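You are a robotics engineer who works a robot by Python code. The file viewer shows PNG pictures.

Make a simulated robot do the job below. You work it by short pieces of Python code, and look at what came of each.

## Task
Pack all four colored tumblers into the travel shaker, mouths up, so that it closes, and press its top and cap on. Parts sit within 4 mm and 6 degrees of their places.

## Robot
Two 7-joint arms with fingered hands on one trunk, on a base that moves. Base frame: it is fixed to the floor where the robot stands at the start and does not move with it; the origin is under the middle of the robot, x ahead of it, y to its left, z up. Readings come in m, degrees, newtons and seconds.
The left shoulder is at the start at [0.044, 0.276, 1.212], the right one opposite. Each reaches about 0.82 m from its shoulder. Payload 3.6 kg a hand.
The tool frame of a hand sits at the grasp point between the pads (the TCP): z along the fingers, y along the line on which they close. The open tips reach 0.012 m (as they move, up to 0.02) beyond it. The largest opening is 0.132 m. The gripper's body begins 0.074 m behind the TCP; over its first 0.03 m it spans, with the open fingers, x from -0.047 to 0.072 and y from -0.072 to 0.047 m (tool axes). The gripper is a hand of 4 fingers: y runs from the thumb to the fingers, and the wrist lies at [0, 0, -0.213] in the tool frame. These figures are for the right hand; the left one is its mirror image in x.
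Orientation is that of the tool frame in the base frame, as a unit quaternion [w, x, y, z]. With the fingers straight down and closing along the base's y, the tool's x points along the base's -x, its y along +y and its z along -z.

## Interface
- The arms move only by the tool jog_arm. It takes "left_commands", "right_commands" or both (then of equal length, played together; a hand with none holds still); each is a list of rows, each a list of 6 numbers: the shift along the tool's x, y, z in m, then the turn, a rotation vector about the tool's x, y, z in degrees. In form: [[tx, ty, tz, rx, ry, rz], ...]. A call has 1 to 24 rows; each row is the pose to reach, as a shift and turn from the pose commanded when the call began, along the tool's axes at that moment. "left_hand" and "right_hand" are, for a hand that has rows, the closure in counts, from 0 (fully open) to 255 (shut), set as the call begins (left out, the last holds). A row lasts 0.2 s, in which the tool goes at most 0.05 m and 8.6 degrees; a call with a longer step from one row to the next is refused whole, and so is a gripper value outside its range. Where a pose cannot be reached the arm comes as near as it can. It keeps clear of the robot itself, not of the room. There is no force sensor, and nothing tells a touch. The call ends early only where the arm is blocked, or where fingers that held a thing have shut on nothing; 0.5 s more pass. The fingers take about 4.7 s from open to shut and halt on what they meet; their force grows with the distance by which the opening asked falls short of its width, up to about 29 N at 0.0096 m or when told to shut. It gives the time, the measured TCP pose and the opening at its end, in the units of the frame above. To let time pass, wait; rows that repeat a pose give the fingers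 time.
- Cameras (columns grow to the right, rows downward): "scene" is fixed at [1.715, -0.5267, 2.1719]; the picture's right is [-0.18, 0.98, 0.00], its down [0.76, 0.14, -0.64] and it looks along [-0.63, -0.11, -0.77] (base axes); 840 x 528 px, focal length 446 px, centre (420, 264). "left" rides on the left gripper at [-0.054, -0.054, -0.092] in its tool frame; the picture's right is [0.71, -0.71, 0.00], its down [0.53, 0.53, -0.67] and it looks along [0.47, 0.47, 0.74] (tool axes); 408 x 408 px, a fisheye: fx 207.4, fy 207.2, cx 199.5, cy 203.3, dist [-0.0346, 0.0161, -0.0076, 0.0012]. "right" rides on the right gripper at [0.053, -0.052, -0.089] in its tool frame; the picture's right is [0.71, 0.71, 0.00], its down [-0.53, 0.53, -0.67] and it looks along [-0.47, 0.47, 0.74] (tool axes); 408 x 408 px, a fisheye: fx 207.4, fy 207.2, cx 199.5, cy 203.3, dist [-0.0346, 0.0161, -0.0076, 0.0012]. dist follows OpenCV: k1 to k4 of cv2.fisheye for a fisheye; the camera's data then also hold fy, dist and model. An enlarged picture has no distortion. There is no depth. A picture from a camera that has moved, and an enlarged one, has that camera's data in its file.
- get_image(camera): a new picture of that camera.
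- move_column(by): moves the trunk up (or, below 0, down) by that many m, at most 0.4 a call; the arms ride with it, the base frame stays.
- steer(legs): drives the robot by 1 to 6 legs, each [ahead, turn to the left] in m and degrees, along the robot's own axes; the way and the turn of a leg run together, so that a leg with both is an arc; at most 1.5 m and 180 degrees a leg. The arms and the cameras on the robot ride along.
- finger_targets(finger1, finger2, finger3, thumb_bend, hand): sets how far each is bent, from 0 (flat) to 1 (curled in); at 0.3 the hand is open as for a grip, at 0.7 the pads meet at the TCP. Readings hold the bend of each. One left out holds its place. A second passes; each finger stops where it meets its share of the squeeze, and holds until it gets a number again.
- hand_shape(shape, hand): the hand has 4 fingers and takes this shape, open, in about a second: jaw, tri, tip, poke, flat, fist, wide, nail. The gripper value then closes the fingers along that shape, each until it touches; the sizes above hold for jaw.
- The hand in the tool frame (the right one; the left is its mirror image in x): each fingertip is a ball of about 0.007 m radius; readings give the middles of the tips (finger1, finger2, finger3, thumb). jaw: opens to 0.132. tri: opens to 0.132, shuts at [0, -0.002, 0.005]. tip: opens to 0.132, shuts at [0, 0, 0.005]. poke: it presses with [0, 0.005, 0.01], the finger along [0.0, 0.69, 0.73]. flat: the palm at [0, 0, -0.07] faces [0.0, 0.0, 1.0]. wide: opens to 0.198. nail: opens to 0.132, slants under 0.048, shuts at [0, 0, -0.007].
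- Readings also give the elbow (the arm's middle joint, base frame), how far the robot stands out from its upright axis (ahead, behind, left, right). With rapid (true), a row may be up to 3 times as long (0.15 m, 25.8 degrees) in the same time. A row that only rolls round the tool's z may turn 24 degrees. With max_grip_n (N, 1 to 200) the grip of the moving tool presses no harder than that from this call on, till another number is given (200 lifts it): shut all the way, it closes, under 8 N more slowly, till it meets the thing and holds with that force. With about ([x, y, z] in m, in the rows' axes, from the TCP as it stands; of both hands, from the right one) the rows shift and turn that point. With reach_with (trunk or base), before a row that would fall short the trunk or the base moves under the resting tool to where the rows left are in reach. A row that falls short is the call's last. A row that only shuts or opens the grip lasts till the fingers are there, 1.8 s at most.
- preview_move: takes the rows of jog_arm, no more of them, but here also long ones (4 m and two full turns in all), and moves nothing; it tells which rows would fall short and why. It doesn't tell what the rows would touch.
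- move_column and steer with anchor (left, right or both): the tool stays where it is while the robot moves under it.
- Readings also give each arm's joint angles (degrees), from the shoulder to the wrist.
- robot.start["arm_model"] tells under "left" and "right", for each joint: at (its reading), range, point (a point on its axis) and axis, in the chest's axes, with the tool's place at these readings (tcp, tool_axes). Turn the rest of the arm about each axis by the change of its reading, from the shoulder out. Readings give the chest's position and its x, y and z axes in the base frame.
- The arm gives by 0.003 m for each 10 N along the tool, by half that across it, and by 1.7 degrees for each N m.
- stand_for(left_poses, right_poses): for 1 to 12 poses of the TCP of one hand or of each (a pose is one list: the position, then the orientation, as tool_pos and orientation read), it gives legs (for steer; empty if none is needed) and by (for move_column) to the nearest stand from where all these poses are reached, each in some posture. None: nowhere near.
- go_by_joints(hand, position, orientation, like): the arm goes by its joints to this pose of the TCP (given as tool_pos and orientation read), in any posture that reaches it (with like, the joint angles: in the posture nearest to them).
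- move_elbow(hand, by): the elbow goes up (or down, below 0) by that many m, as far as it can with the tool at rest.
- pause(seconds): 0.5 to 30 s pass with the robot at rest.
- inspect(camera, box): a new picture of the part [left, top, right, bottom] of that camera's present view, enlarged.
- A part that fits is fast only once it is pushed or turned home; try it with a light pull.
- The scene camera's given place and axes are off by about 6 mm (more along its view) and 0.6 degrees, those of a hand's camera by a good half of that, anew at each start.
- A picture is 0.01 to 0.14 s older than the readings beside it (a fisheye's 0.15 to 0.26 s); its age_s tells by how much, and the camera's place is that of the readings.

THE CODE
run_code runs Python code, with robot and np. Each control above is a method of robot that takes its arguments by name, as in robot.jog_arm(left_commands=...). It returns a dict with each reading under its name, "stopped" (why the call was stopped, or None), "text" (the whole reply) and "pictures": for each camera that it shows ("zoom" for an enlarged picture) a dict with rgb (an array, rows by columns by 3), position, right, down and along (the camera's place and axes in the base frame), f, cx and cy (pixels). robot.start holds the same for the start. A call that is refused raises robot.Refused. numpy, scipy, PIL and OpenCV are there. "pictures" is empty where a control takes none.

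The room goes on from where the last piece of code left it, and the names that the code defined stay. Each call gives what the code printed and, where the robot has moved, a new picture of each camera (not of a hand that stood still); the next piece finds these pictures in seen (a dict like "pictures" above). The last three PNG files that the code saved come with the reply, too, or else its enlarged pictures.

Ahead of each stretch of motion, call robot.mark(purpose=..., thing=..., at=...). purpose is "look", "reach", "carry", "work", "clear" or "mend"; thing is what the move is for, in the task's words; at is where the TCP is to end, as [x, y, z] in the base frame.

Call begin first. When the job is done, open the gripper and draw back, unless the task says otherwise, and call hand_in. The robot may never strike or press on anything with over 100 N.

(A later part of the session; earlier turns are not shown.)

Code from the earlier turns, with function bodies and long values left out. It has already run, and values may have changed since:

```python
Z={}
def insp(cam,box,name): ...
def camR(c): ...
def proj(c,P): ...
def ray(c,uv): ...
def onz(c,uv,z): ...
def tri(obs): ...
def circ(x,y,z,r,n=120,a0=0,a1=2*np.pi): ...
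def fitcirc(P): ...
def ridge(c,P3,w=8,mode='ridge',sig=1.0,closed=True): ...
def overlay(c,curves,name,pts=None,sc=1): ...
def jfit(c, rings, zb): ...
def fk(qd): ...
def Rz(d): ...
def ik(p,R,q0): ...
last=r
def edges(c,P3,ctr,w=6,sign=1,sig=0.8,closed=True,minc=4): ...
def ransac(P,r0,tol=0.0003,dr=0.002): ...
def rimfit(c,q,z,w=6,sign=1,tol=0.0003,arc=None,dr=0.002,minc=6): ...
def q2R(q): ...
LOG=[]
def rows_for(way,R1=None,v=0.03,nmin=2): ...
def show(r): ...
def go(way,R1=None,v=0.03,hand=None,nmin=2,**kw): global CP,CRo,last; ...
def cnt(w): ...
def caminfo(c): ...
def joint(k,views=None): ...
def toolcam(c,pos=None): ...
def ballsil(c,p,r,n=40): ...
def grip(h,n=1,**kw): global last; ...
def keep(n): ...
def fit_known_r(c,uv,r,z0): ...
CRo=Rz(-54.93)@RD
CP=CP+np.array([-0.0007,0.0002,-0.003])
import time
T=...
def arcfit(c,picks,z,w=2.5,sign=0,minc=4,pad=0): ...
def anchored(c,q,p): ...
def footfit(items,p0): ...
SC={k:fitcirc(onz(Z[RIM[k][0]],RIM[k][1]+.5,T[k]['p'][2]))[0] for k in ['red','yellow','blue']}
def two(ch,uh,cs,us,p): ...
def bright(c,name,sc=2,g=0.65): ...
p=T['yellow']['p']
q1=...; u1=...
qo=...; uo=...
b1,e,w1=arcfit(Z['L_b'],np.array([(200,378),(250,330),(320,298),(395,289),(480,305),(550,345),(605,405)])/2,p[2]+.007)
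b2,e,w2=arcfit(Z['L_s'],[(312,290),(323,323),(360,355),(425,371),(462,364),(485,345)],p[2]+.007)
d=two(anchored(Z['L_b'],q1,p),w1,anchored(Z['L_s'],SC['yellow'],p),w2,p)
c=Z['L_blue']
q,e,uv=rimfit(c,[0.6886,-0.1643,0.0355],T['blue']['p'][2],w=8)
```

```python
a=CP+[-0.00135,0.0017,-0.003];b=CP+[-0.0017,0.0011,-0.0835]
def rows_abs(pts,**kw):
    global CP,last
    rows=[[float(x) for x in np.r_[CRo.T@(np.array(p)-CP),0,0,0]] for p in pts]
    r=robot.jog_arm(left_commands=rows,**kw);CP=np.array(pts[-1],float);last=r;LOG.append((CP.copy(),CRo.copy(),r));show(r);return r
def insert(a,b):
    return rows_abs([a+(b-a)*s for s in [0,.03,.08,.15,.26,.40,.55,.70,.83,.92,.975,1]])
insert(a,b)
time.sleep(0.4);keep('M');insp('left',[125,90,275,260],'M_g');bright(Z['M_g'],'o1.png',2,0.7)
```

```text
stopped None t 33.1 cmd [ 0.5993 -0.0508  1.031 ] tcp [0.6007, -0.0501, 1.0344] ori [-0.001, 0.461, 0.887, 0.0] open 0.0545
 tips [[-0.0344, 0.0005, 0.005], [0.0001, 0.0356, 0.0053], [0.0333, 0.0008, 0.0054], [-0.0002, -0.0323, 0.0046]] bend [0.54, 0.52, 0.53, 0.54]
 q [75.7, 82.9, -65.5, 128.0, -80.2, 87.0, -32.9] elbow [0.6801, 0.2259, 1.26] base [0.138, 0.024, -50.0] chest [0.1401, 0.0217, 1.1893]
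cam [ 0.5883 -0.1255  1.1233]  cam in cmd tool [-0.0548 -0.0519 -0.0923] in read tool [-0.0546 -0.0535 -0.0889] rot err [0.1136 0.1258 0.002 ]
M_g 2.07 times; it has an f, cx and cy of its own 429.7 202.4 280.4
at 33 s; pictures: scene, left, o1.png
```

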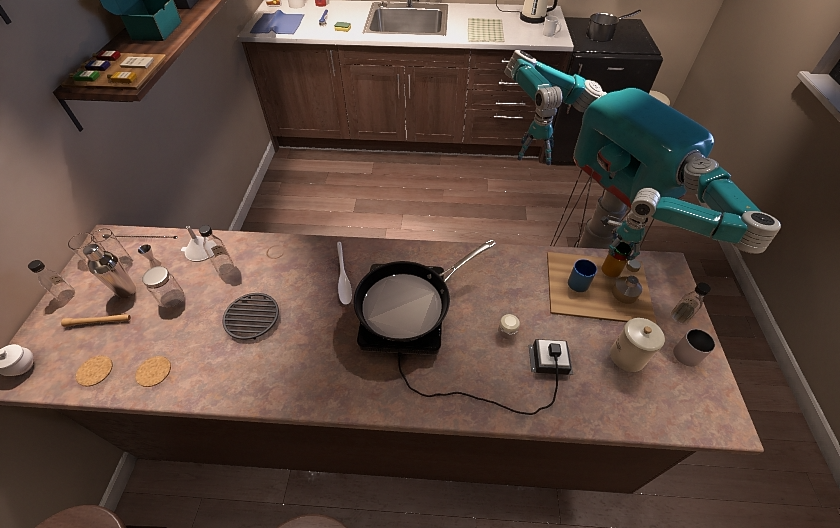

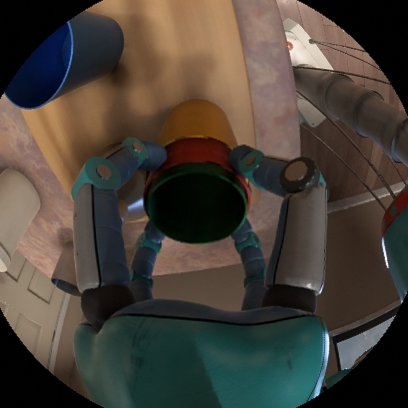

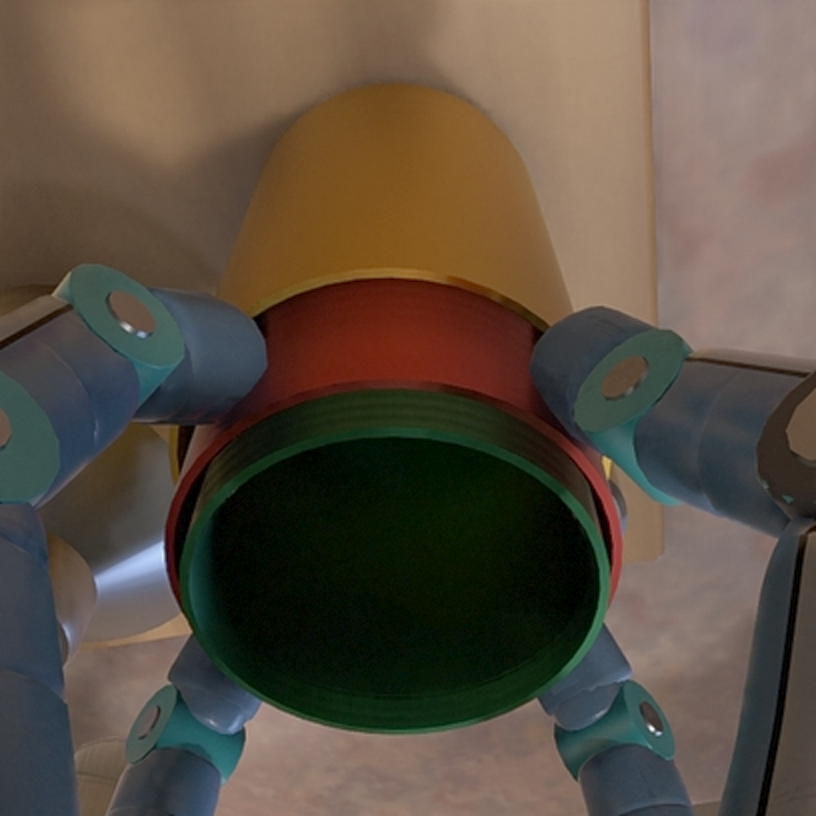

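```python
robot.mark(purpose='clear',thing='red tumbler',at=CP.tolist())
grip(cnt(0.084))
tgt=CP+[0.0013,0.0005,-0.020]
robot.mark(purpose='reach',thing='yellow tumbler',at=tgt.tolist())
if last['left_opening']>0.078:
    go([tgt],v=0.01)
```

```text
stopped None t 34.4 cmd [ 0.5993 -0.0508  1.031 ] tcp [0.5993, -0.0493, 1.0334] ori [0.0, 0.46, 0.888, 0.0] open 0.0829
 tips [[-0.0475, 0.0002, 0.0044], [-0.0005, 0.0486, 0.0049], [0.0479, 0.0, 0.0044], [0.0003, -0.048, 0.0044]] bend [0.45, 0.45, 0.45, 0.45]
 q [75.8, 82.9, -65.5, 128.1, -80.1, 87.1, -32.8] elbow [0.6801, 0.2259, 1.26] base [0.138, 0.024, -50.0] chest [0.1399, 0.0217, 1.1894]
stopped None t 35.5 cmd [ 0.6006 -0.0503  1.011 ] tcp [0.6004, -0.0504, 1.0126] ori [-0.001, 0.461, 0.887, 0.0] open 0.083
 tips [[-0.0475, 0.0002, 0.0044], [-0.0005, 0.0486, 0.0049], [0.0493, 0.0006, 0.0052], [0.0003, -0.048, 0.0044]] bend [0.45, 0.45, 0.45, 0.45]
 q [74.8, 82.5, -68.5, 128.5, -82.9, 84.3, -32.7] elbow [0.6825, 0.2255, 1.2533] base [0.138, 0.024, -50.0] chest [0.14, 0.0216, 1.1892]
at 35 s; pictures: scene, left
```

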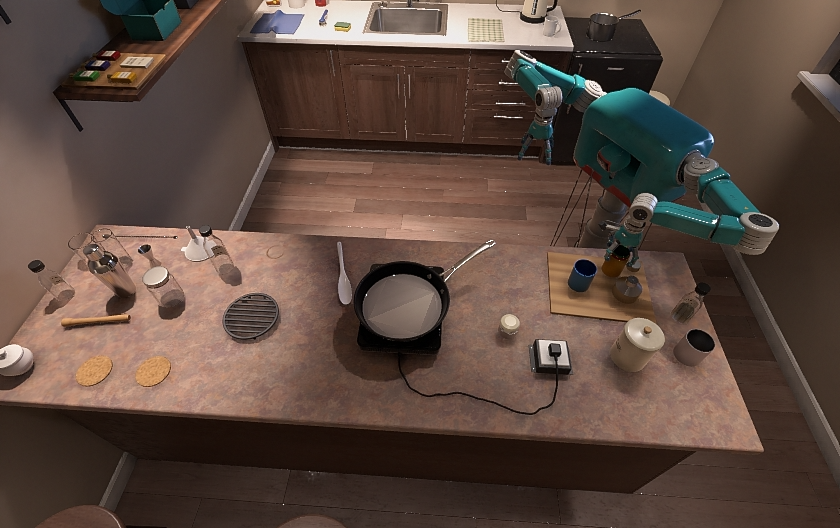

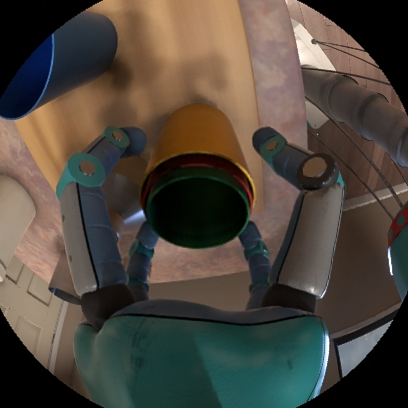

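```python
keep('N');insp('left',[125,90,275,265],'N_g');bright(Z['N_g'],'o1.png',2,0.7);insp('scene',[585,228,655,298],'N_s');bright(Z['N_s'],'o2.png',1,0.8)
```

```text
cam [ 0.5889 -0.1249  1.1045]  cam in cmd tool [-0.0543 -0.0524 -0.0935] in read tool [-0.0544 -0.0522 -0.0919] rot err [ 0.1165 -0.0032 -0.0712]
N_g 2.01 times; it has an f, cx and cy of its own 417.5 202.5 272.4
N_s 7.54 times; it has an f, cx and cy of its own 3360.5 -1088.6 271.5
at 35 s; pictures: o1.png, o2.png
```

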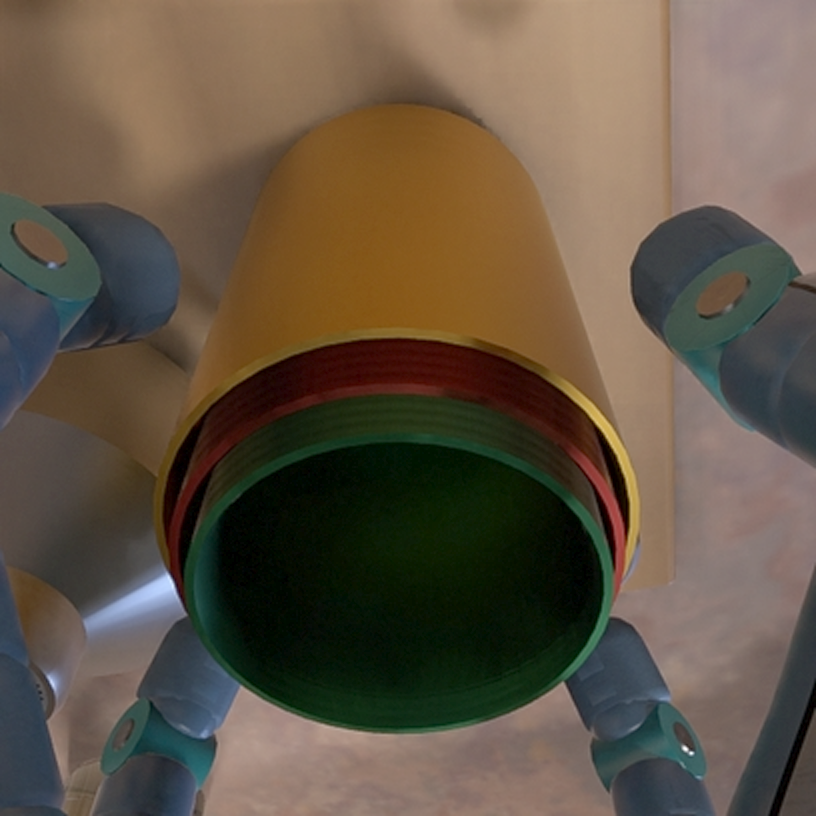

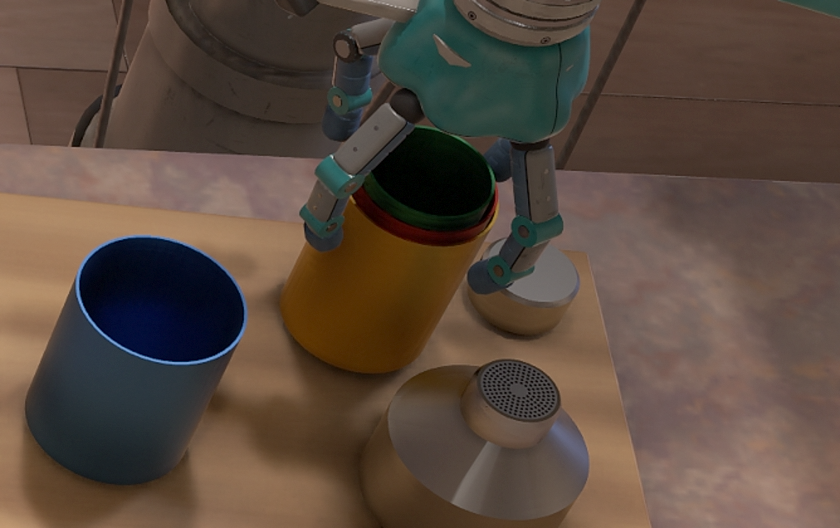

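```python
c=toolcam(Z['N_g'])
g=fit_known_r(c,np.array([(185,590),(400,432),(616,580),(400,734),(250,473),(550,471)])/2,0.0278,-0.01)
r_=fit_known_r(c,np.array([(154,515),(190,415),(280,351),(398,327),(515,351),(603,413),(640,510),(161,560),(634,558)])/2,0.0338,-0.01)
print(g,r_)
if -0.011<r_[2]<-0.004:
    grip(255,max_grip_n=18)
    if last['left_opening']>0.056:
        robot.mark(purpose='carry',thing='yellow tumbler',at=[0.684,-0.1665,1.028])
        go([[0.6006,-0.0503,1.075],[0.606,-0.058,1.104],[0.622,-0.080,1.121],[0.672,-0.150,1.121],[0.6842,-0.1665,1.1075]],v=0.018)
```

```text
[ 0.0016  0.0026 -0.0159] [ 0.0012  0.0029 -0.0042]
stopped None t 37.1 cmd [ 0.6006 -0.0503  1.011 ] tcp [0.6006, -0.0502, 1.0123] ori [-0.001, 0.46, 0.888, 0.0] open 0.0607
 tips [[-0.0384, -0.0001, 0.0054], [-0.0003, 0.0387, 0.0048], [0.0368, -0.0002, 0.0041], [0.001, -0.0355, 0.0051]] bend [0.51, 0.51, 0.52, 0.52]
 q [74.8, 82.5, -68.5, 128.5, -83.0, 84.3, -32.7] elbow [0.6825, 0.2255, 1.2533] base [0.138, 0.024, -50.0] chest [0.1401, 0.0216, 1.1892]
stopped None t 41.2 cmd [ 0.6842 -0.1665  1.1075] tcp [0.6862, -0.1673, 1.1087] ori [-0.001, 0.46, 0.888, 0.001] open 0.0607
 tips [[-0.0384, -0.0001, 0.0054], [-0.0003, 0.0387, 0.0048], [0.0368, -0.0002, 0.0041], [0.001, -0.0355, 0.0051]] bend [0.51, 0.51, 0.52, 0.52]
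 q [88.5, 64.1, -67.0, 88.7, -79.2, 99.4, -50.2] elbow [0.6807, 0.1182, 1.2717] base [0.138, 0.024, -50.0] chest [0.1404, 0.0214, 1.1891]
at 41 s; pictures: scene, left
```

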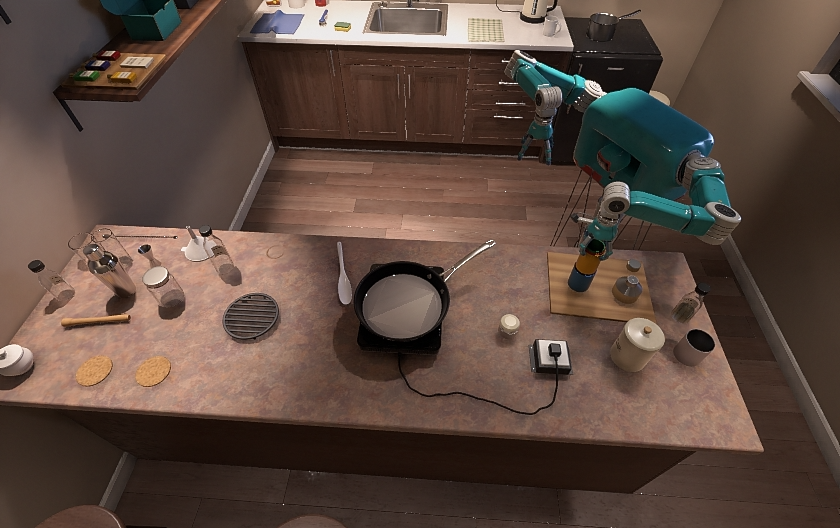

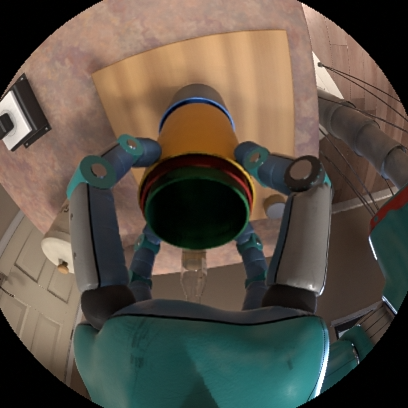

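```python
keep('O')
insp('left',[148,82,252,168],'O_b');insp('scene',[560,235,620,295],'O_s');insp('left',[125,85,275,265],'O_g')
bright(Z['O_b'],'o1.png',2,0.7);bright(Z['O_s'],'o2.png',1,0.8);bright(Z['O_g'],'o3.png',2,0.7)
```

```text
cam [ 0.6741 -0.2423  1.1995]  cam in cmd tool [-0.0562 -0.0518 -0.092 ] in read tool [-0.0544 -0.053  -0.0908] rot err [0.1666 0.136  0.1212]
O_b 3.32 times; it has an f, cx and cy of its own 688.8 201.8 501.3
O_s 8.80 times; it has an f, cx and cy of its own 3920.6 -1076.0 255.2
O_g 1.94 times; it has an f, cx and cy of its own 402.0 202.5 277.4
at 41 s; pictures: o1.png, o2.png, o3.png
```

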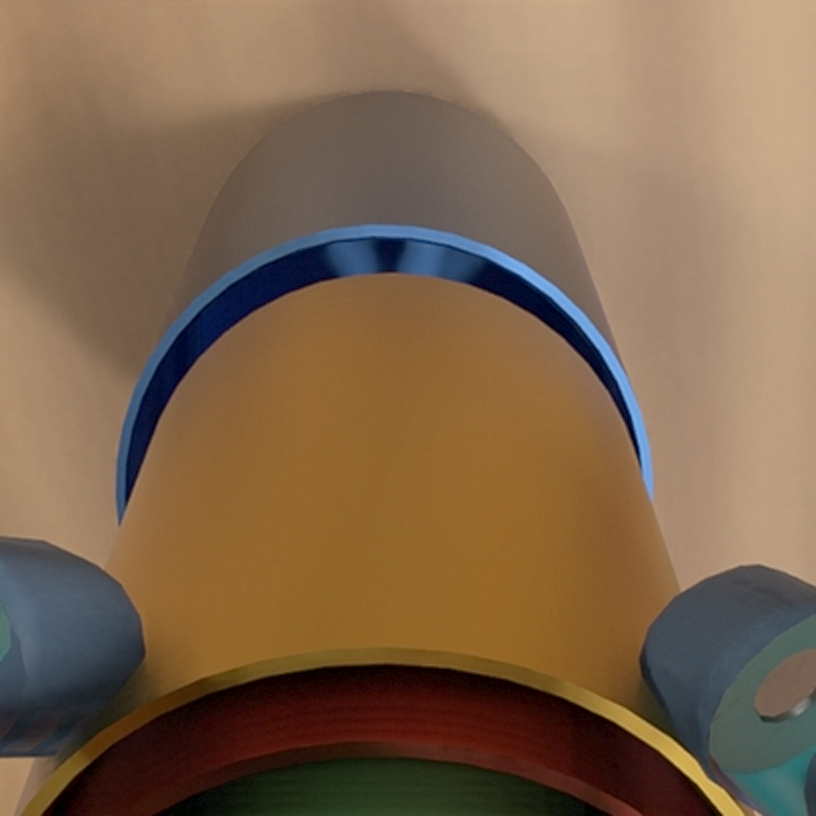

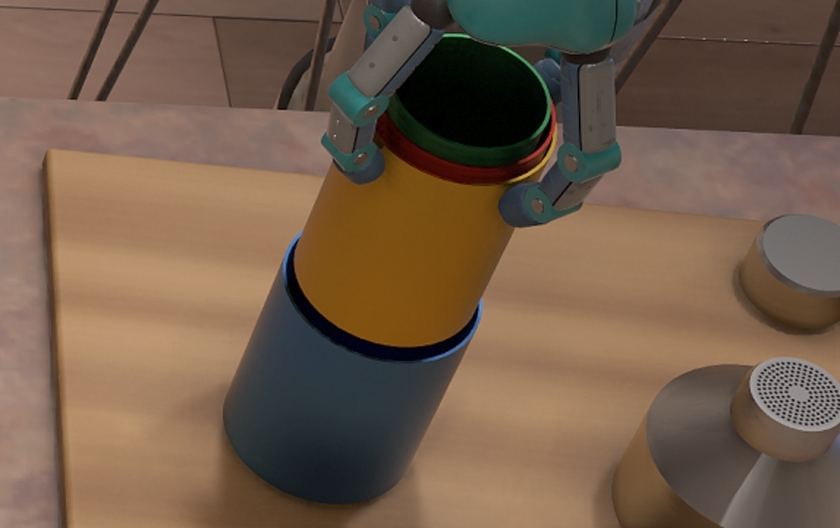

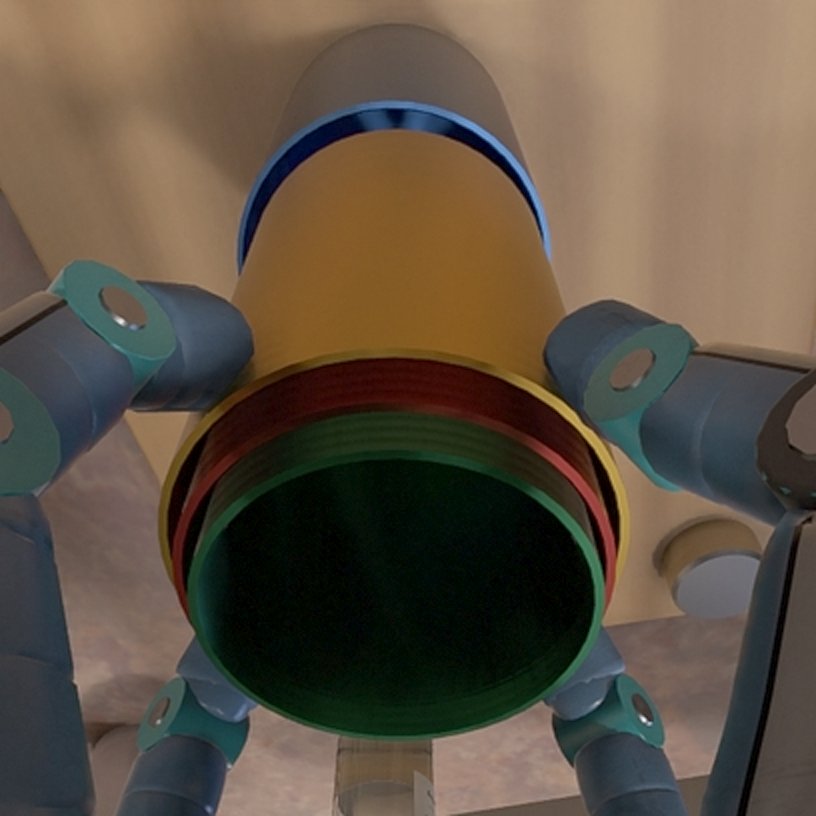

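```python
p=T['blue']['p']
q1,e,u1=arcfit(Z['O_b'],np.array([(127,490),(145,395),(205,308),(290,254),(385,237),(480,255),(570,318),(625,403),(638,450)])/2,p[2],w=2);print('rim hand',q1,e,len(u1))
b1,e,w1=arcfit(Z['O_b'],np.array([(180,383),(230,328),(310,286),(395,273),(480,288),(550,327),(605,385)])/2,p[2]+.007);print(b1,e,len(w1))
b2,e,w2=arcfit(Z['O_s'],[(294,265),(306,300),(345,332),(405,347),(445,340),(468,323)],p[2]+.007);print(b2,e,len(w2))
d=two(anchored(Z['O_b'],q1,p),w1,anchored(Z['O_s'],SC['blue'],p),w2,p)
print('held rim',fit_known_r(anchored(Z['O_g'],q1,p),np.array([(159,530),(195,430),(285,369),(398,348),(510,372),(595,432),(630,525),(166,572),(623,570)])/2,0.0338,1.12)-p)
print('rim in tool',fit_known_r(toolcam(Z['O_b']),u1,0.0353,0.1))
insp('left',[255,183,300,228],'O_cap');bright(Z['O_cap'],'o1.png',2,0.8)
```

```text
rim hand [ 0.6891 -0.1664  0.0351] 2.824080399850548e-05 120
[ 0.6882 -0.1656  0.0335] 2.6534042108714018e-05 120
[ 0.6948 -0.1522  0.0339] 4.5220794715489926e-05 120
gap 0.0055 hand [-0.0008  0.0015] 0.0338 scene [-0.0006 -0.0002] 0.0339
held rim [-0.0005  0.0019  0.097 ]
rim in tool [-0.001   0.0028  0.0932]
O_cap 7.34 times; it has an f, cx and cy of its own 1522.0 -412.1 186.1
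at 41 s; pictures: o1.png
```

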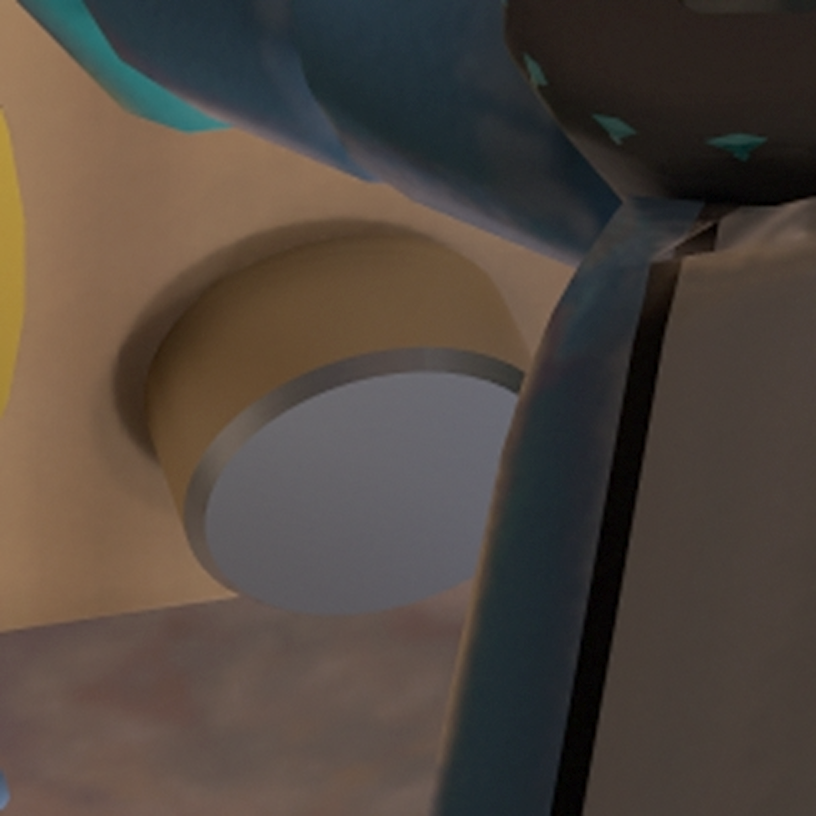

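```python
a=CP+[0.0007,-0.0006,-0.0015];b=CP+[0.0011,-0.0008,-0.0805]
insert(a,b)
time.sleep(0.4);keep('P');insp('left',[120,85,280,265],'P_g');bright(Z['P_g'],'o1.png',2,0.7)
```

```text
stopped None t 44.1 cmd [ 0.6853 -0.1673  1.027 ] tcp [0.6866, -0.1688, 1.026] ori [-0.001, 0.46, 0.888, 0.001] open 0.0607
 tips [[-0.0384, -0.0001, 0.0054], [-0.0003, 0.0387, 0.0048], [0.0368, -0.0002, 0.0041], [0.001, -0.0355, 0.0051]] bend [0.51, 0.51, 0.52, 0.52]
 q [80.4, 63.2, -69.4, 92.4, -84.7, 91.1, -49.0] elbow [0.686, 0.1208, 1.233] base [0.138, 0.024, -50.0] chest [0.1403, 0.0214, 1.1891]
cam [ 0.6749 -0.2429  1.117 ]  cam in cmd tool [-0.0559 -0.0519 -0.09  ] in read tool [-0.0539 -0.0522 -0.091 ] rot err [0.2672 0.0038 0.1174]
P_g 1.92 times; it has an f, cx and cy of its own 398.5 202.5 277.5
at 44 s; pictures: scene, left, o1.png
```

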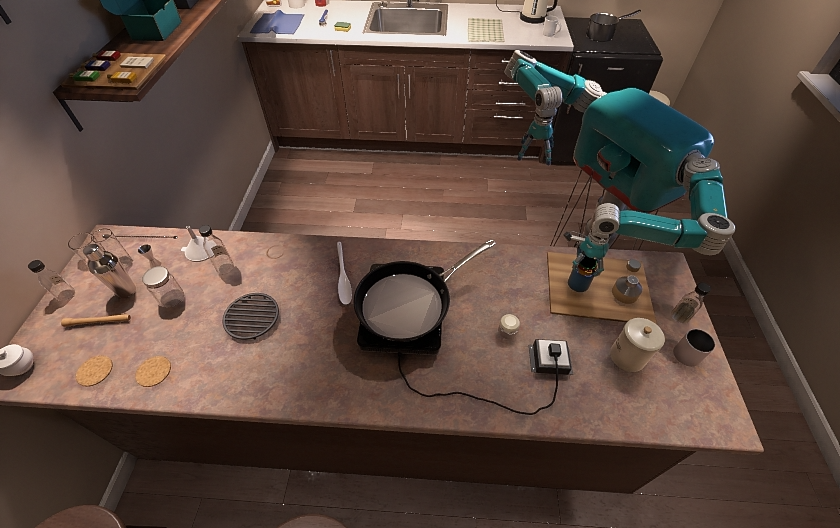

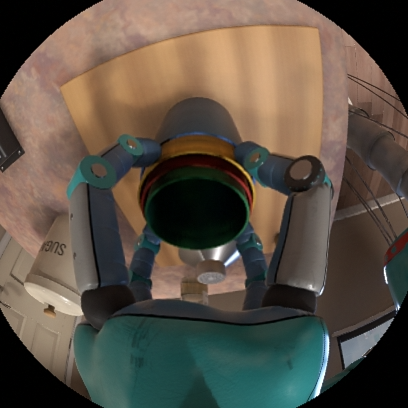

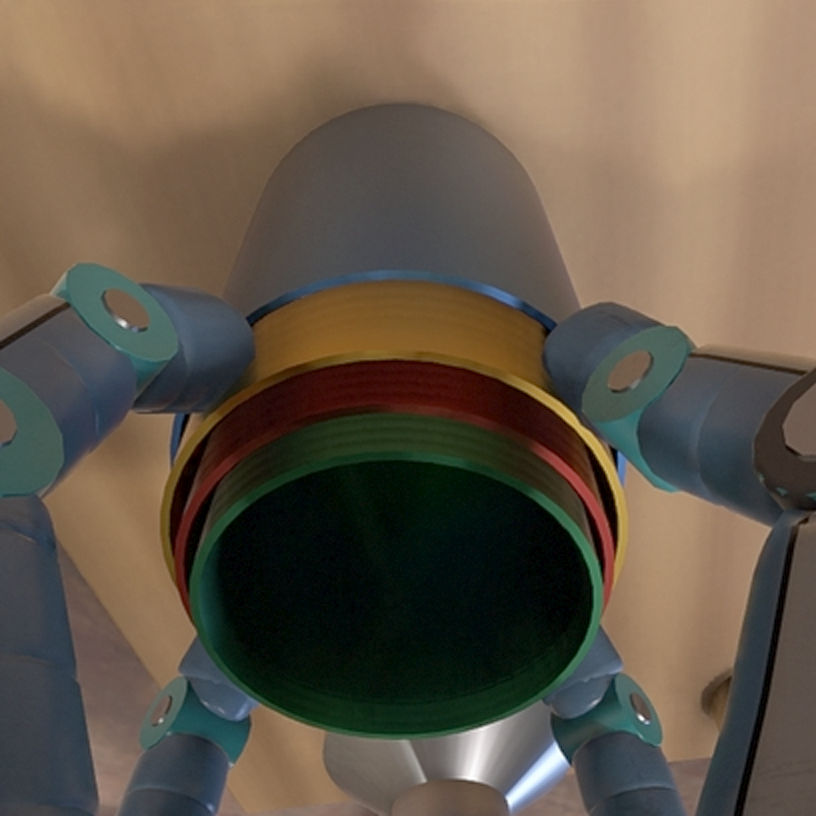

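```python
robot.mark(purpose='clear',thing='yellow tumbler',at=CP.tolist())
grip(cnt(0.090))
tgt=CP+[0.0003,0.0008,-0.0175]
robot.mark(purpose='reach',thing='blue tumbler',at=tgt.tolist())
if last['left_opening']>0.084:
    go([tgt],v=0.01)
```

```text
stopped None t 45.5 cmd [ 0.6853 -0.1673  1.027 ] tcp [0.6864, -0.1687, 1.0265] ori [-0.001, 0.46, 0.888, 0.0] open 0.0892
 tips [[-0.0507, 0.0003, 0.0056], [0.0004, 0.0517, 0.0061], [0.0517, -0.0001, 0.0047], [0.0001, -0.0515, 0.0052]] bend [0.43, 0.43, 0.43, 0.44]
 q [80.4, 63.2, -69.3, 92.4, -84.7, 91.1, -48.9] elbow [0.686, 0.1208, 1.233] base [0.138, 0.024, -50.0] chest [0.1401, 0.0215, 1.1891]
stopped None t 46.5 cmd [ 0.6856 -0.1665  1.0095] tcp [0.685, -0.1654, 1.0096] ori [-0.001, 0.46, 0.888, 0.001] open 0.0894
 tips [[-0.0507, 0.0003, 0.0056], [0.0004, 0.0517, 0.0061], [0.0517, -0.0001, 0.0047], [0.0005, -0.0519, 0.0054]] bend [0.43, 0.43, 0.43, 0.43]
 q [78.7, 63.0, -69.9, 92.9, -85.9, 89.4, -48.8] elbow [0.6877, 0.1239, 1.2278] base [0.138, 0.024, -50.0] chest [0.1401, 0.0215, 1.1891]
at 47 s; pictures: scene, left
```

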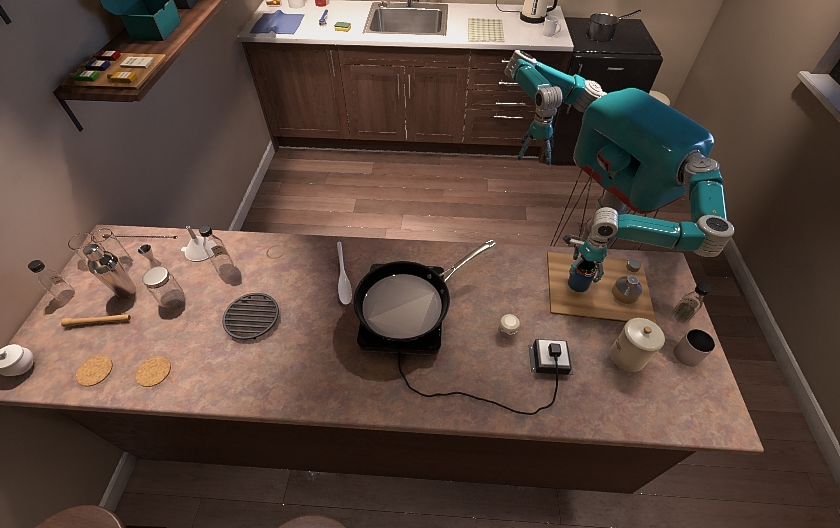

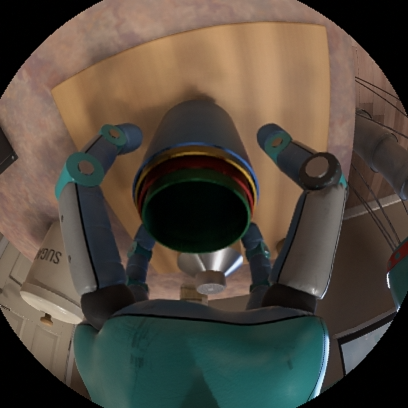

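```python
keep('Q');insp('left',[120,85,280,275],'Q_g');bright(Z['Q_g'],'o1.png',2,0.7)
insp('scene',[665,320,725,372],'b2')
c=Z['b2']
q,e,ub=arcfit(c,[(340,160),(370,110),(430,96),(520,121),(590,180),(622,255),(595,310),(530,325),(440,298),(370,240),(345,190)],1.003,sign=1);print('body inner',q,e,len(ub))
qb,e,ubb=arcfit(c,[(202,320),(215,372),(260,425),(320,462),(385,474),(425,467)],0.909);print('base',qb,e,len(ubb))
overlay(c,[],'o2.png',np.vstack([ub,ubb])-.5)
for k in SC: print(k,SC[k][:2]-T[k]['p'][:2])
insp('right',[315,195,385,300],'R_body');bright(Z['R_body'],'o3.png',2,0.8)
```

```text
cam [ 0.6741 -0.2407  1.1011]  cam in cmd tool [-0.0541 -0.052  -0.0916] in read tool [-0.0554 -0.0522 -0.0915] rot err [ 0.134   0.0806 -0.0253]
Q_g 1.82 times; it has an f, cx and cy of its own 377.1 202.6 262.6
b2 10.15 times; it has an f, cx and cy of its own 4523.8 -2372.3 -568.6
body inner [0.9076 0.1752 0.0385] 3.760414276673604e-05 120
base [0.9039 0.1791 0.0416] 6.939505671758883e-05 85
red [0.006  0.0127]
yellow [0.0069 0.0135]
blue [0.0064 0.0118]
R_body 2.27 times; it has an f, cx and cy of its own 470.7 -296.9 33.7
at 47 s; pictures: o1.png, o2.png, o3.png
```

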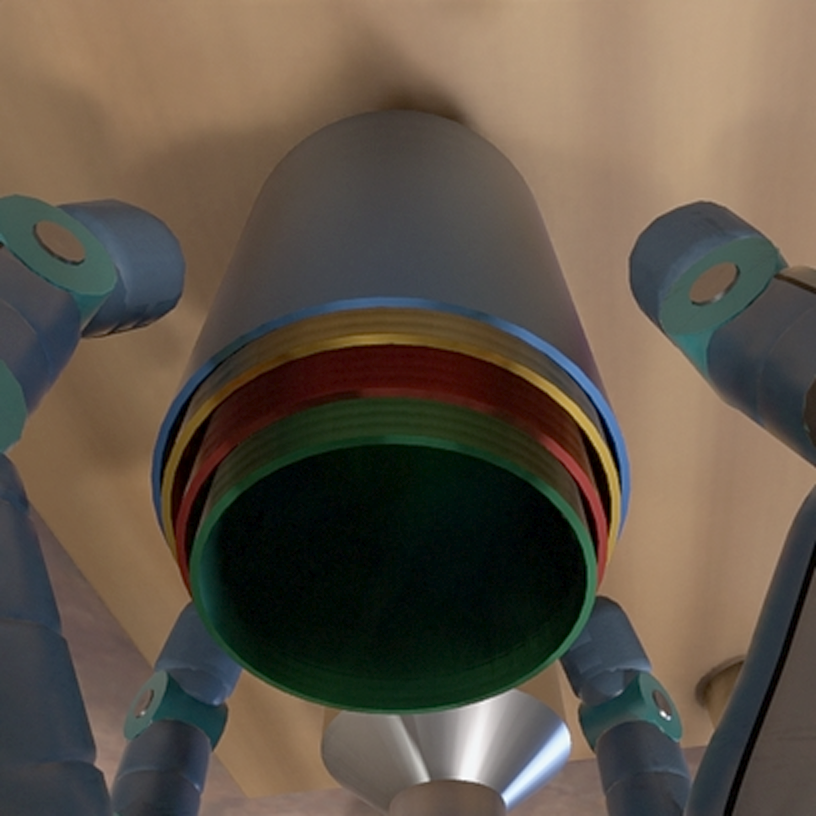

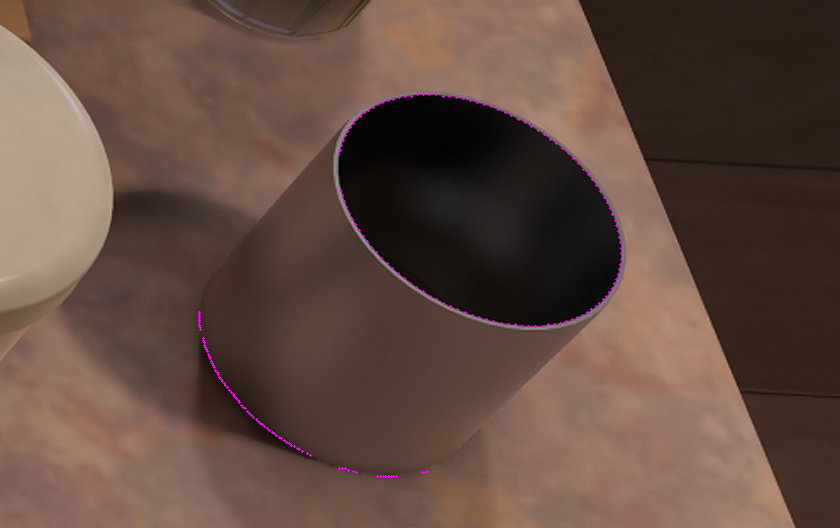

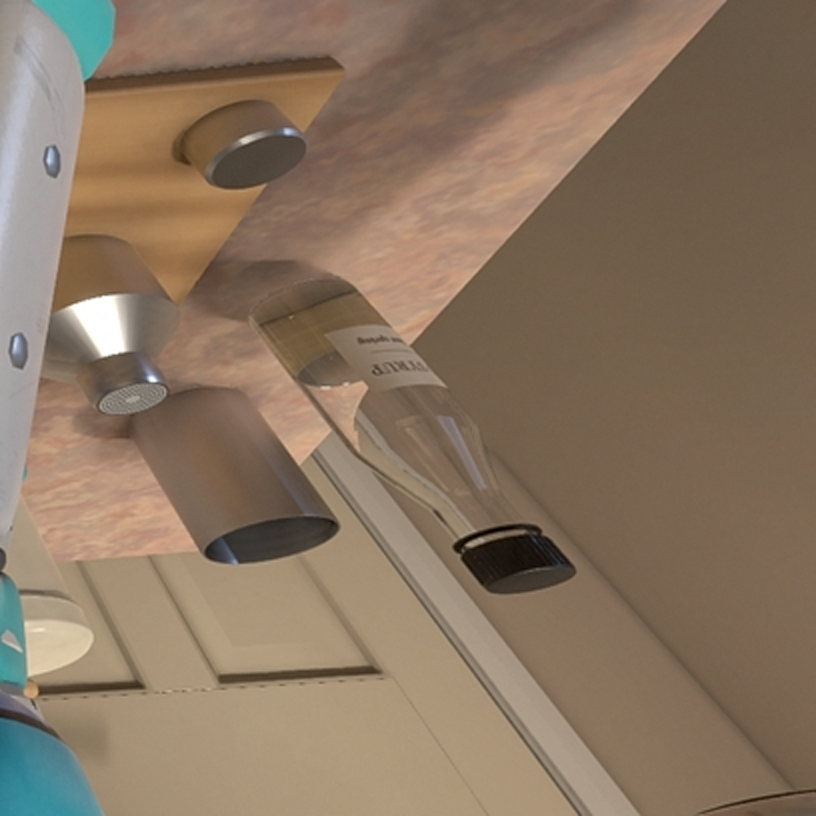

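```python
c=toolcam(Z['Q_g'])
g=fit_known_r(c,np.array([(189,575),(393,435),(597,570),(393,714),(250,472),(540,474)])/2,0.0278,-0.01)
r_=fit_known_r(c,np.array([(152,480),(190,382),(280,318),(392,297),(505,320),(595,385),(631,480),(158,520),(625,520)])/2,0.0367,-0.01)
print(g,r_)
def sfix(c): return dict(c,position=c['position']-np.array([0.0065,0.0130,0]))
print('strainer',tri([(sfix(Z['t2']),(481,300)),(Z['R_body'],(66.5,199.3))]),'left cam gave .6988 -.0069 .9997')
ctr=proj(Z['b2'],[0.9076,0.1752,1.003])[0]
print('body',tri([(sfix(Z['b2']),ctr),(Z['R_body'],(136,269.5))]))
print('bottle cap',tri([(sfix(Z['body']),(598,80)),(Z['R_body'],(266,290))]))
way=[[0.6856,-0.1665,1.05],[0.695,-0.152,1.095],[0.72,-0.115,1.125],[0.80,0.0,1.135],[0.885,0.135,1.125],[0.900,0.159,1.103]]
rows,_,_=rows_for(way,v=0.028);print(len(rows))
print(robot.preview_move(left_commands=rows)['text'])
```

```text
[-0.0004  0.0021 -0.0207] [-0.     0.003 -0.003]
strainer (array([ 0.7022, -0.0136,  0.9992]), [0.005946678926623299, 0.005946678926623158]) left cam gave .6988 -.0069 .9997
body (array([0.9025, 0.1583, 0.9983]), [0.006231616644839066, 0.00623161664483913])
bottle cap (array([0.7601, 0.161 , 1.0746]), [0.006120281578428587, 0.00612028157842853])
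23
every row is in reach
left fingertips at the last pose, as now bent (base frame): [[0.93, 0.118, 1.099], [0.943, 0.189, 1.098], [0.871, 0.201, 1.099], [0.858, 0.13, 1.099]]
at 47 s; pictures: scene
```

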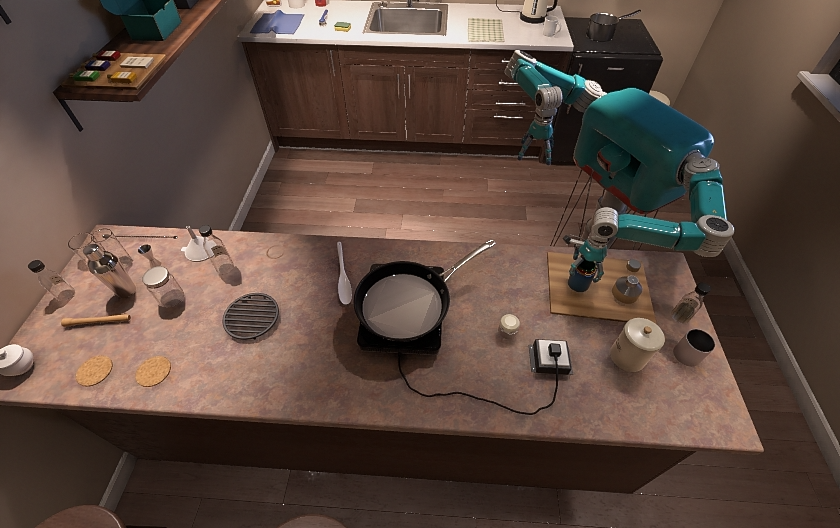

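```python
rows_abs([CP+[0,0,-0.0018]]*6,left_hand=255,max_grip_n=20)
if 0.062<last['left_opening']<0.0705:
    robot.mark(purpose='carry',thing='blue tumbler',at=[0.8975,0.160,1.013])
    go([[0.6856,-0.1665,1.05],[0.695,-0.152,1.09],[0.72,-0.115,1.115],[0.80,0.0,1.125],[0.884,0.138,1.118],[0.8975,0.160,1.097]],v=0.026)
```

```text
stopped None t 48.2 cmd [ 0.6856 -0.1665  1.0077] tcp [0.6858, -0.1665, 1.0093] ori [-0.001, 0.46, 0.888, 0.0] open 0.0663
 tips [[-0.0403, 0.0005, 0.0042], [0.0002, 0.042, 0.0051], [0.0392, 0.0, 0.005], [0.0001, -0.039, 0.0057]] bend [0.49, 0.49, 0.51, 0.5]
 q [78.6, 63.0, -69.9, 93.0, -86.0, 89.2, -48.7] elbow [0.6862, 0.1246, 1.2256] base [0.138, 0.024, -50.0] chest [0.1402, 0.0216, 1.1891]
stopped None t 53.5 cmd [0.8975 0.16   1.097 ] tcp [0.9006, 0.1614, 1.0976] ori [-0.002, 0.46, 0.888, 0.0] open 0.0661
 tips [[-0.0403, 0.0005, 0.0042], [0.0002, 0.042, 0.0051], [0.0392, 0.0, 0.005], [-0.0003, -0.0381, 0.005]] bend [0.49, 0.49, 0.51, 0.5]
 q [69.1, 98.6, -65.5, 66.8, -77.4, 95.9, -109.0] elbow [0.6532, 0.307, 1.2766] base [0.138, 0.024, -50.0] chest [0.1409, 0.0208, 1.1891]
at 53 s; pictures: scene, left
```

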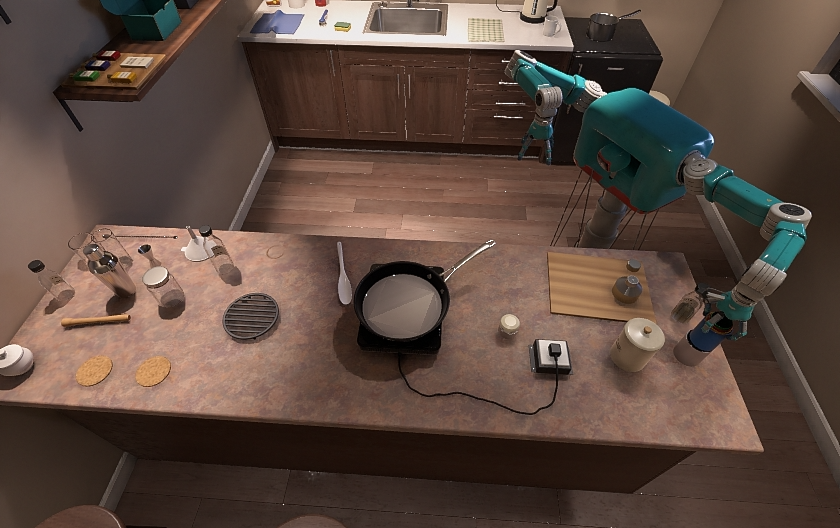

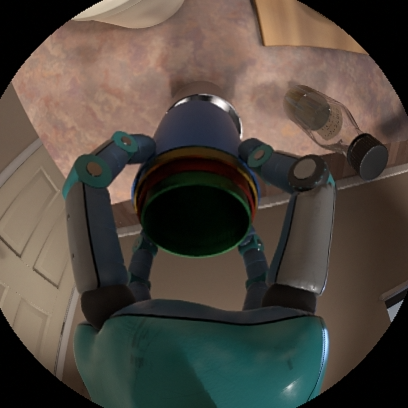

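```python
keep('R')
insp('left',[140,75,260,175],'R_b');insp('scene',[670,295,745,370],'R_s');insp('left',[120,80,280,275],'R_g')
bright(Z['R_b'],'o1.png',2,0.7);bright(Z['R_s'],'o2.png',1,0.8);bright(Z['R_g'],'o3.png',2,0.7)
```

```text
cam [0.8884 0.0865 1.1882]  cam in cmd tool [-0.0549 -0.0497 -0.0912] in read tool [-0.0543 -0.053  -0.0906] rot err [0.125  0.0654 0.0192]
R_b 2.80 times; it has an f, cx and cy of its own 580.5 201.9 462.2
R_s 7.04 times; it has an f, cx and cy of its own 3136.5 -1604.0 -218.2
R_g 1.75 times; it has an f, cx and cy of its own 363.8 202.6 267.7
at 53 s; pictures: o1.png, o2.png, o3.png
```

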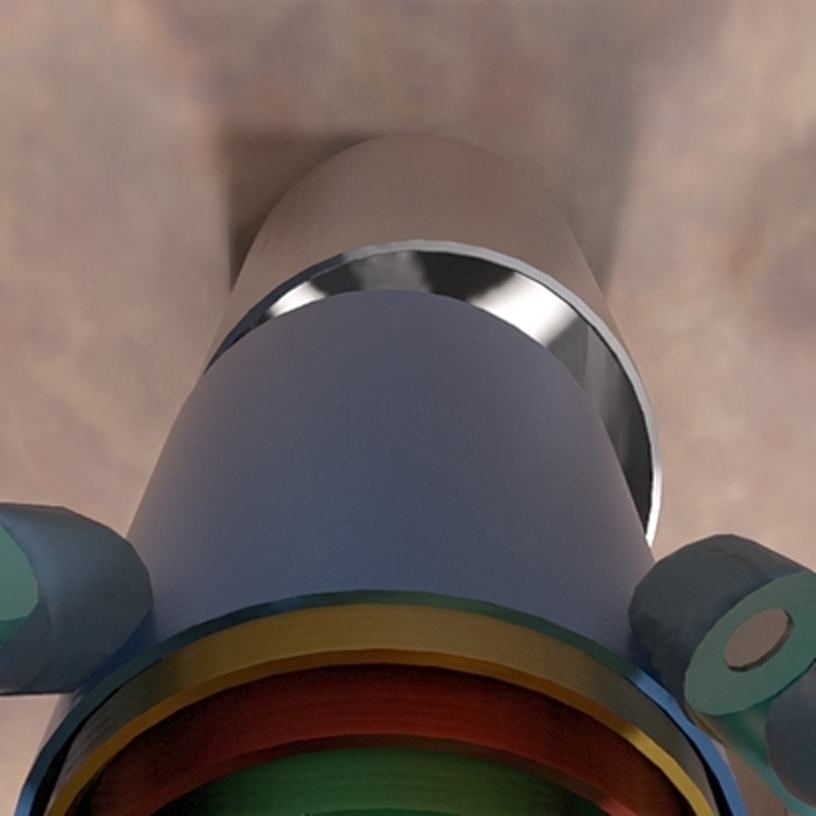

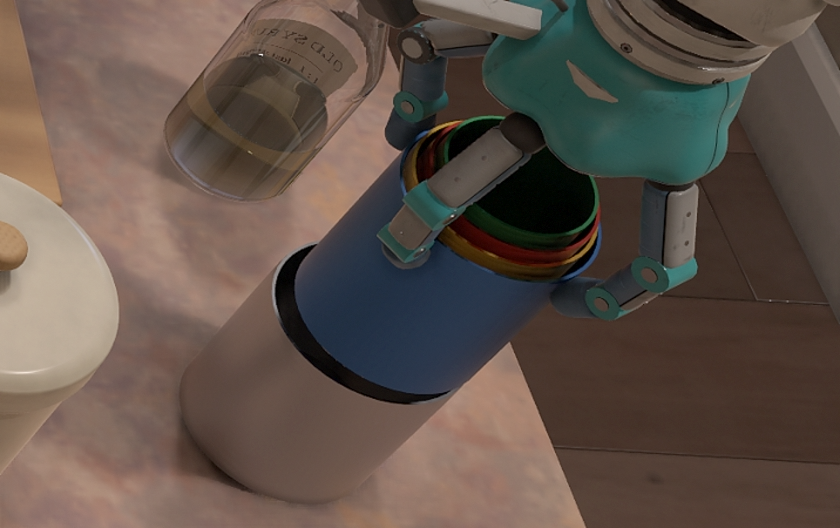

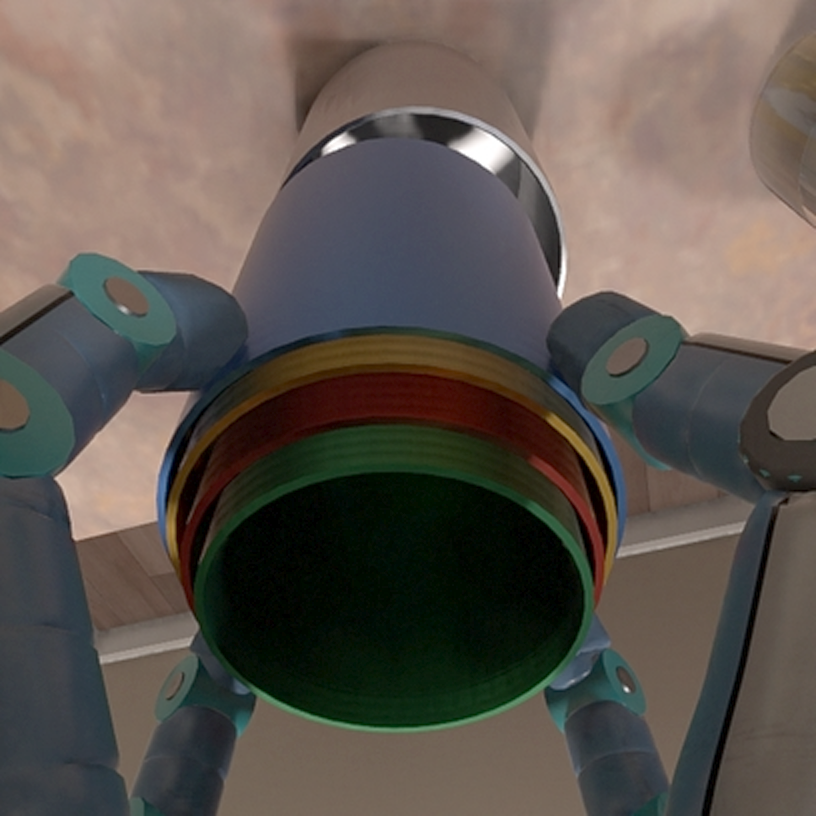

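```python
q1,e,u1=arcfit(Z['R_b'],np.array([(250,326),(330,270),(420,250),(500,266),(570,308),(625,375),(650,450),(650,510)])/2,1.0,w=2);print('rim hand',q1,e,len(u1))
pb=fit_known_r(Z['R_b'],u1,0.0383,1.0);print('by radius',pb)
b1,e,w1=arcfit(Z['R_b'],np.array([(215,362),(260,326),(320,299),(390,290),(460,300),(520,328),(575,380)])/2,1.014);print(b1,e,len(w1))
b2,e,w2=arcfit(Z['R_s'],[(295,285),(303,322),(335,360),(385,388),(425,395),(450,390)],1.014);print(b2,e,len(w2))
for z in (0.998,1.001):
    qh=fitcirc(onz(Z['R_b'],u1,z))[0];p=np.r_[qh[:2],z];qs=fitcirc(onz(Z['b2'],ub,z))[0];print(z,qh,qs)
    d=two(Z['R_b'],w1,anchored(Z['R_s'],qs,p),w2,p)
    print('held rim',fit_known_r(Z['R_g'],np.array([(156,505),(192,410),(280,348),(392,326),(505,350),(590,412),(627,505),(162,545),(621,545)])/2,0.0367,1.10)-p)
print('rim in tool',fit_known_r(toolcam(Z['R_b']),u1,0.0383,0.1))
overlay(Z['R_b'],[],'o1.png',np.vstack([u1,w1])-.5,sc=2)
```

```text
rim hand [0.8986 0.1636 0.0381] 5.458585472734728e-05 109
by radius [0.8986 0.164  0.999 ]
[0.9036 0.1629 0.0366] 3.998575534953225e-05 111
[0.9113 0.1758 0.0369] 5.113045601357058e-05 109
0.998 [0.8987 0.1644 0.0385] [0.9041 0.1782 0.0387]
gap 0.013 hand [ 0.0051 -0.0002] 0.0373 scene [ 0.0052 -0.0006] 0.037
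held rim [ 0.005  -0.0009  0.1047]
1.001 [0.8985 0.1632 0.0379] [0.9062 0.1764 0.0386]
gap 0.0125 hand [ 0.0051 -0.    ] 0.0367 scene [ 0.0048 -0.0003] 0.037
held rim [0.0052 0.0003 0.1017]
rim in tool [ 0.0031 -0.0007  0.0977]
at 53 s; pictures: o1.png
```

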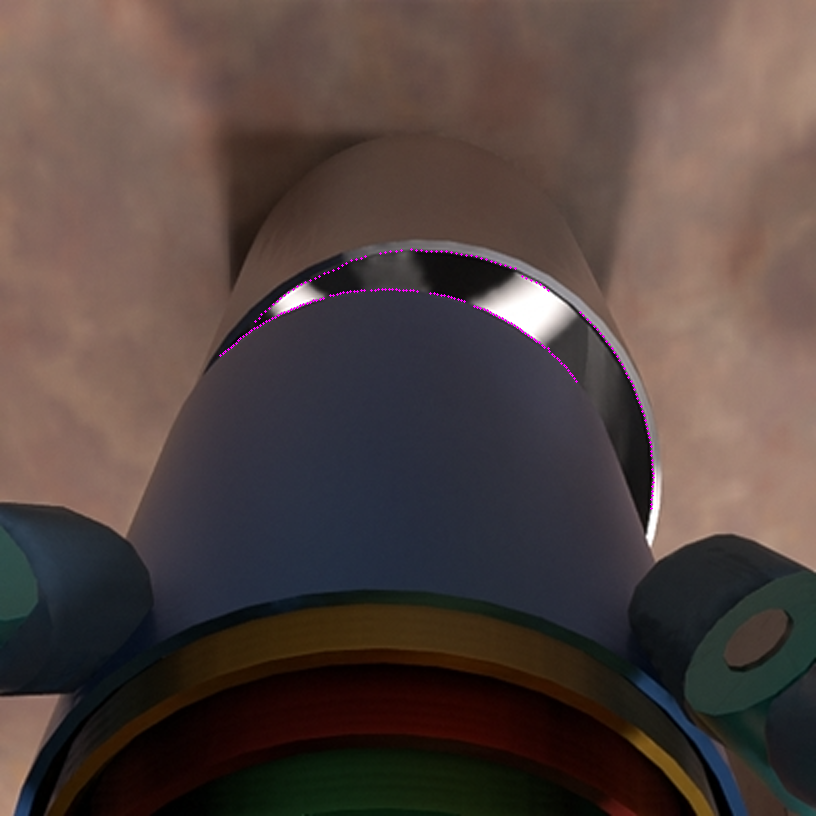

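```python
go([CP+[-0.0050,0.0002,-0.008]],v=0.01)
```

```text
stopped None t 54.4 cmd [0.8925 0.1602 1.089 ] tcp [0.8944, 0.1611, 1.0899] ori [-0.002, 0.46, 0.888, 0.0] open 0.0661
 tips [[-0.0403, 0.0005, 0.0042], [0.0002, 0.042, 0.0051], [0.0392, 0.0, 0.005], [-0.0003, -0.0381, 0.005]] bend [0.49, 0.49, 0.51, 0.5]
 q [67.8, 99.7, -65.7, 69.5, -76.5, 94.3, -107.7] elbow [0.6481, 0.3099, 1.2776] base [0.138, 0.024, -50.0] chest [0.1409, 0.0208, 1.1891]
at 54 s; pictures: scene, left
```

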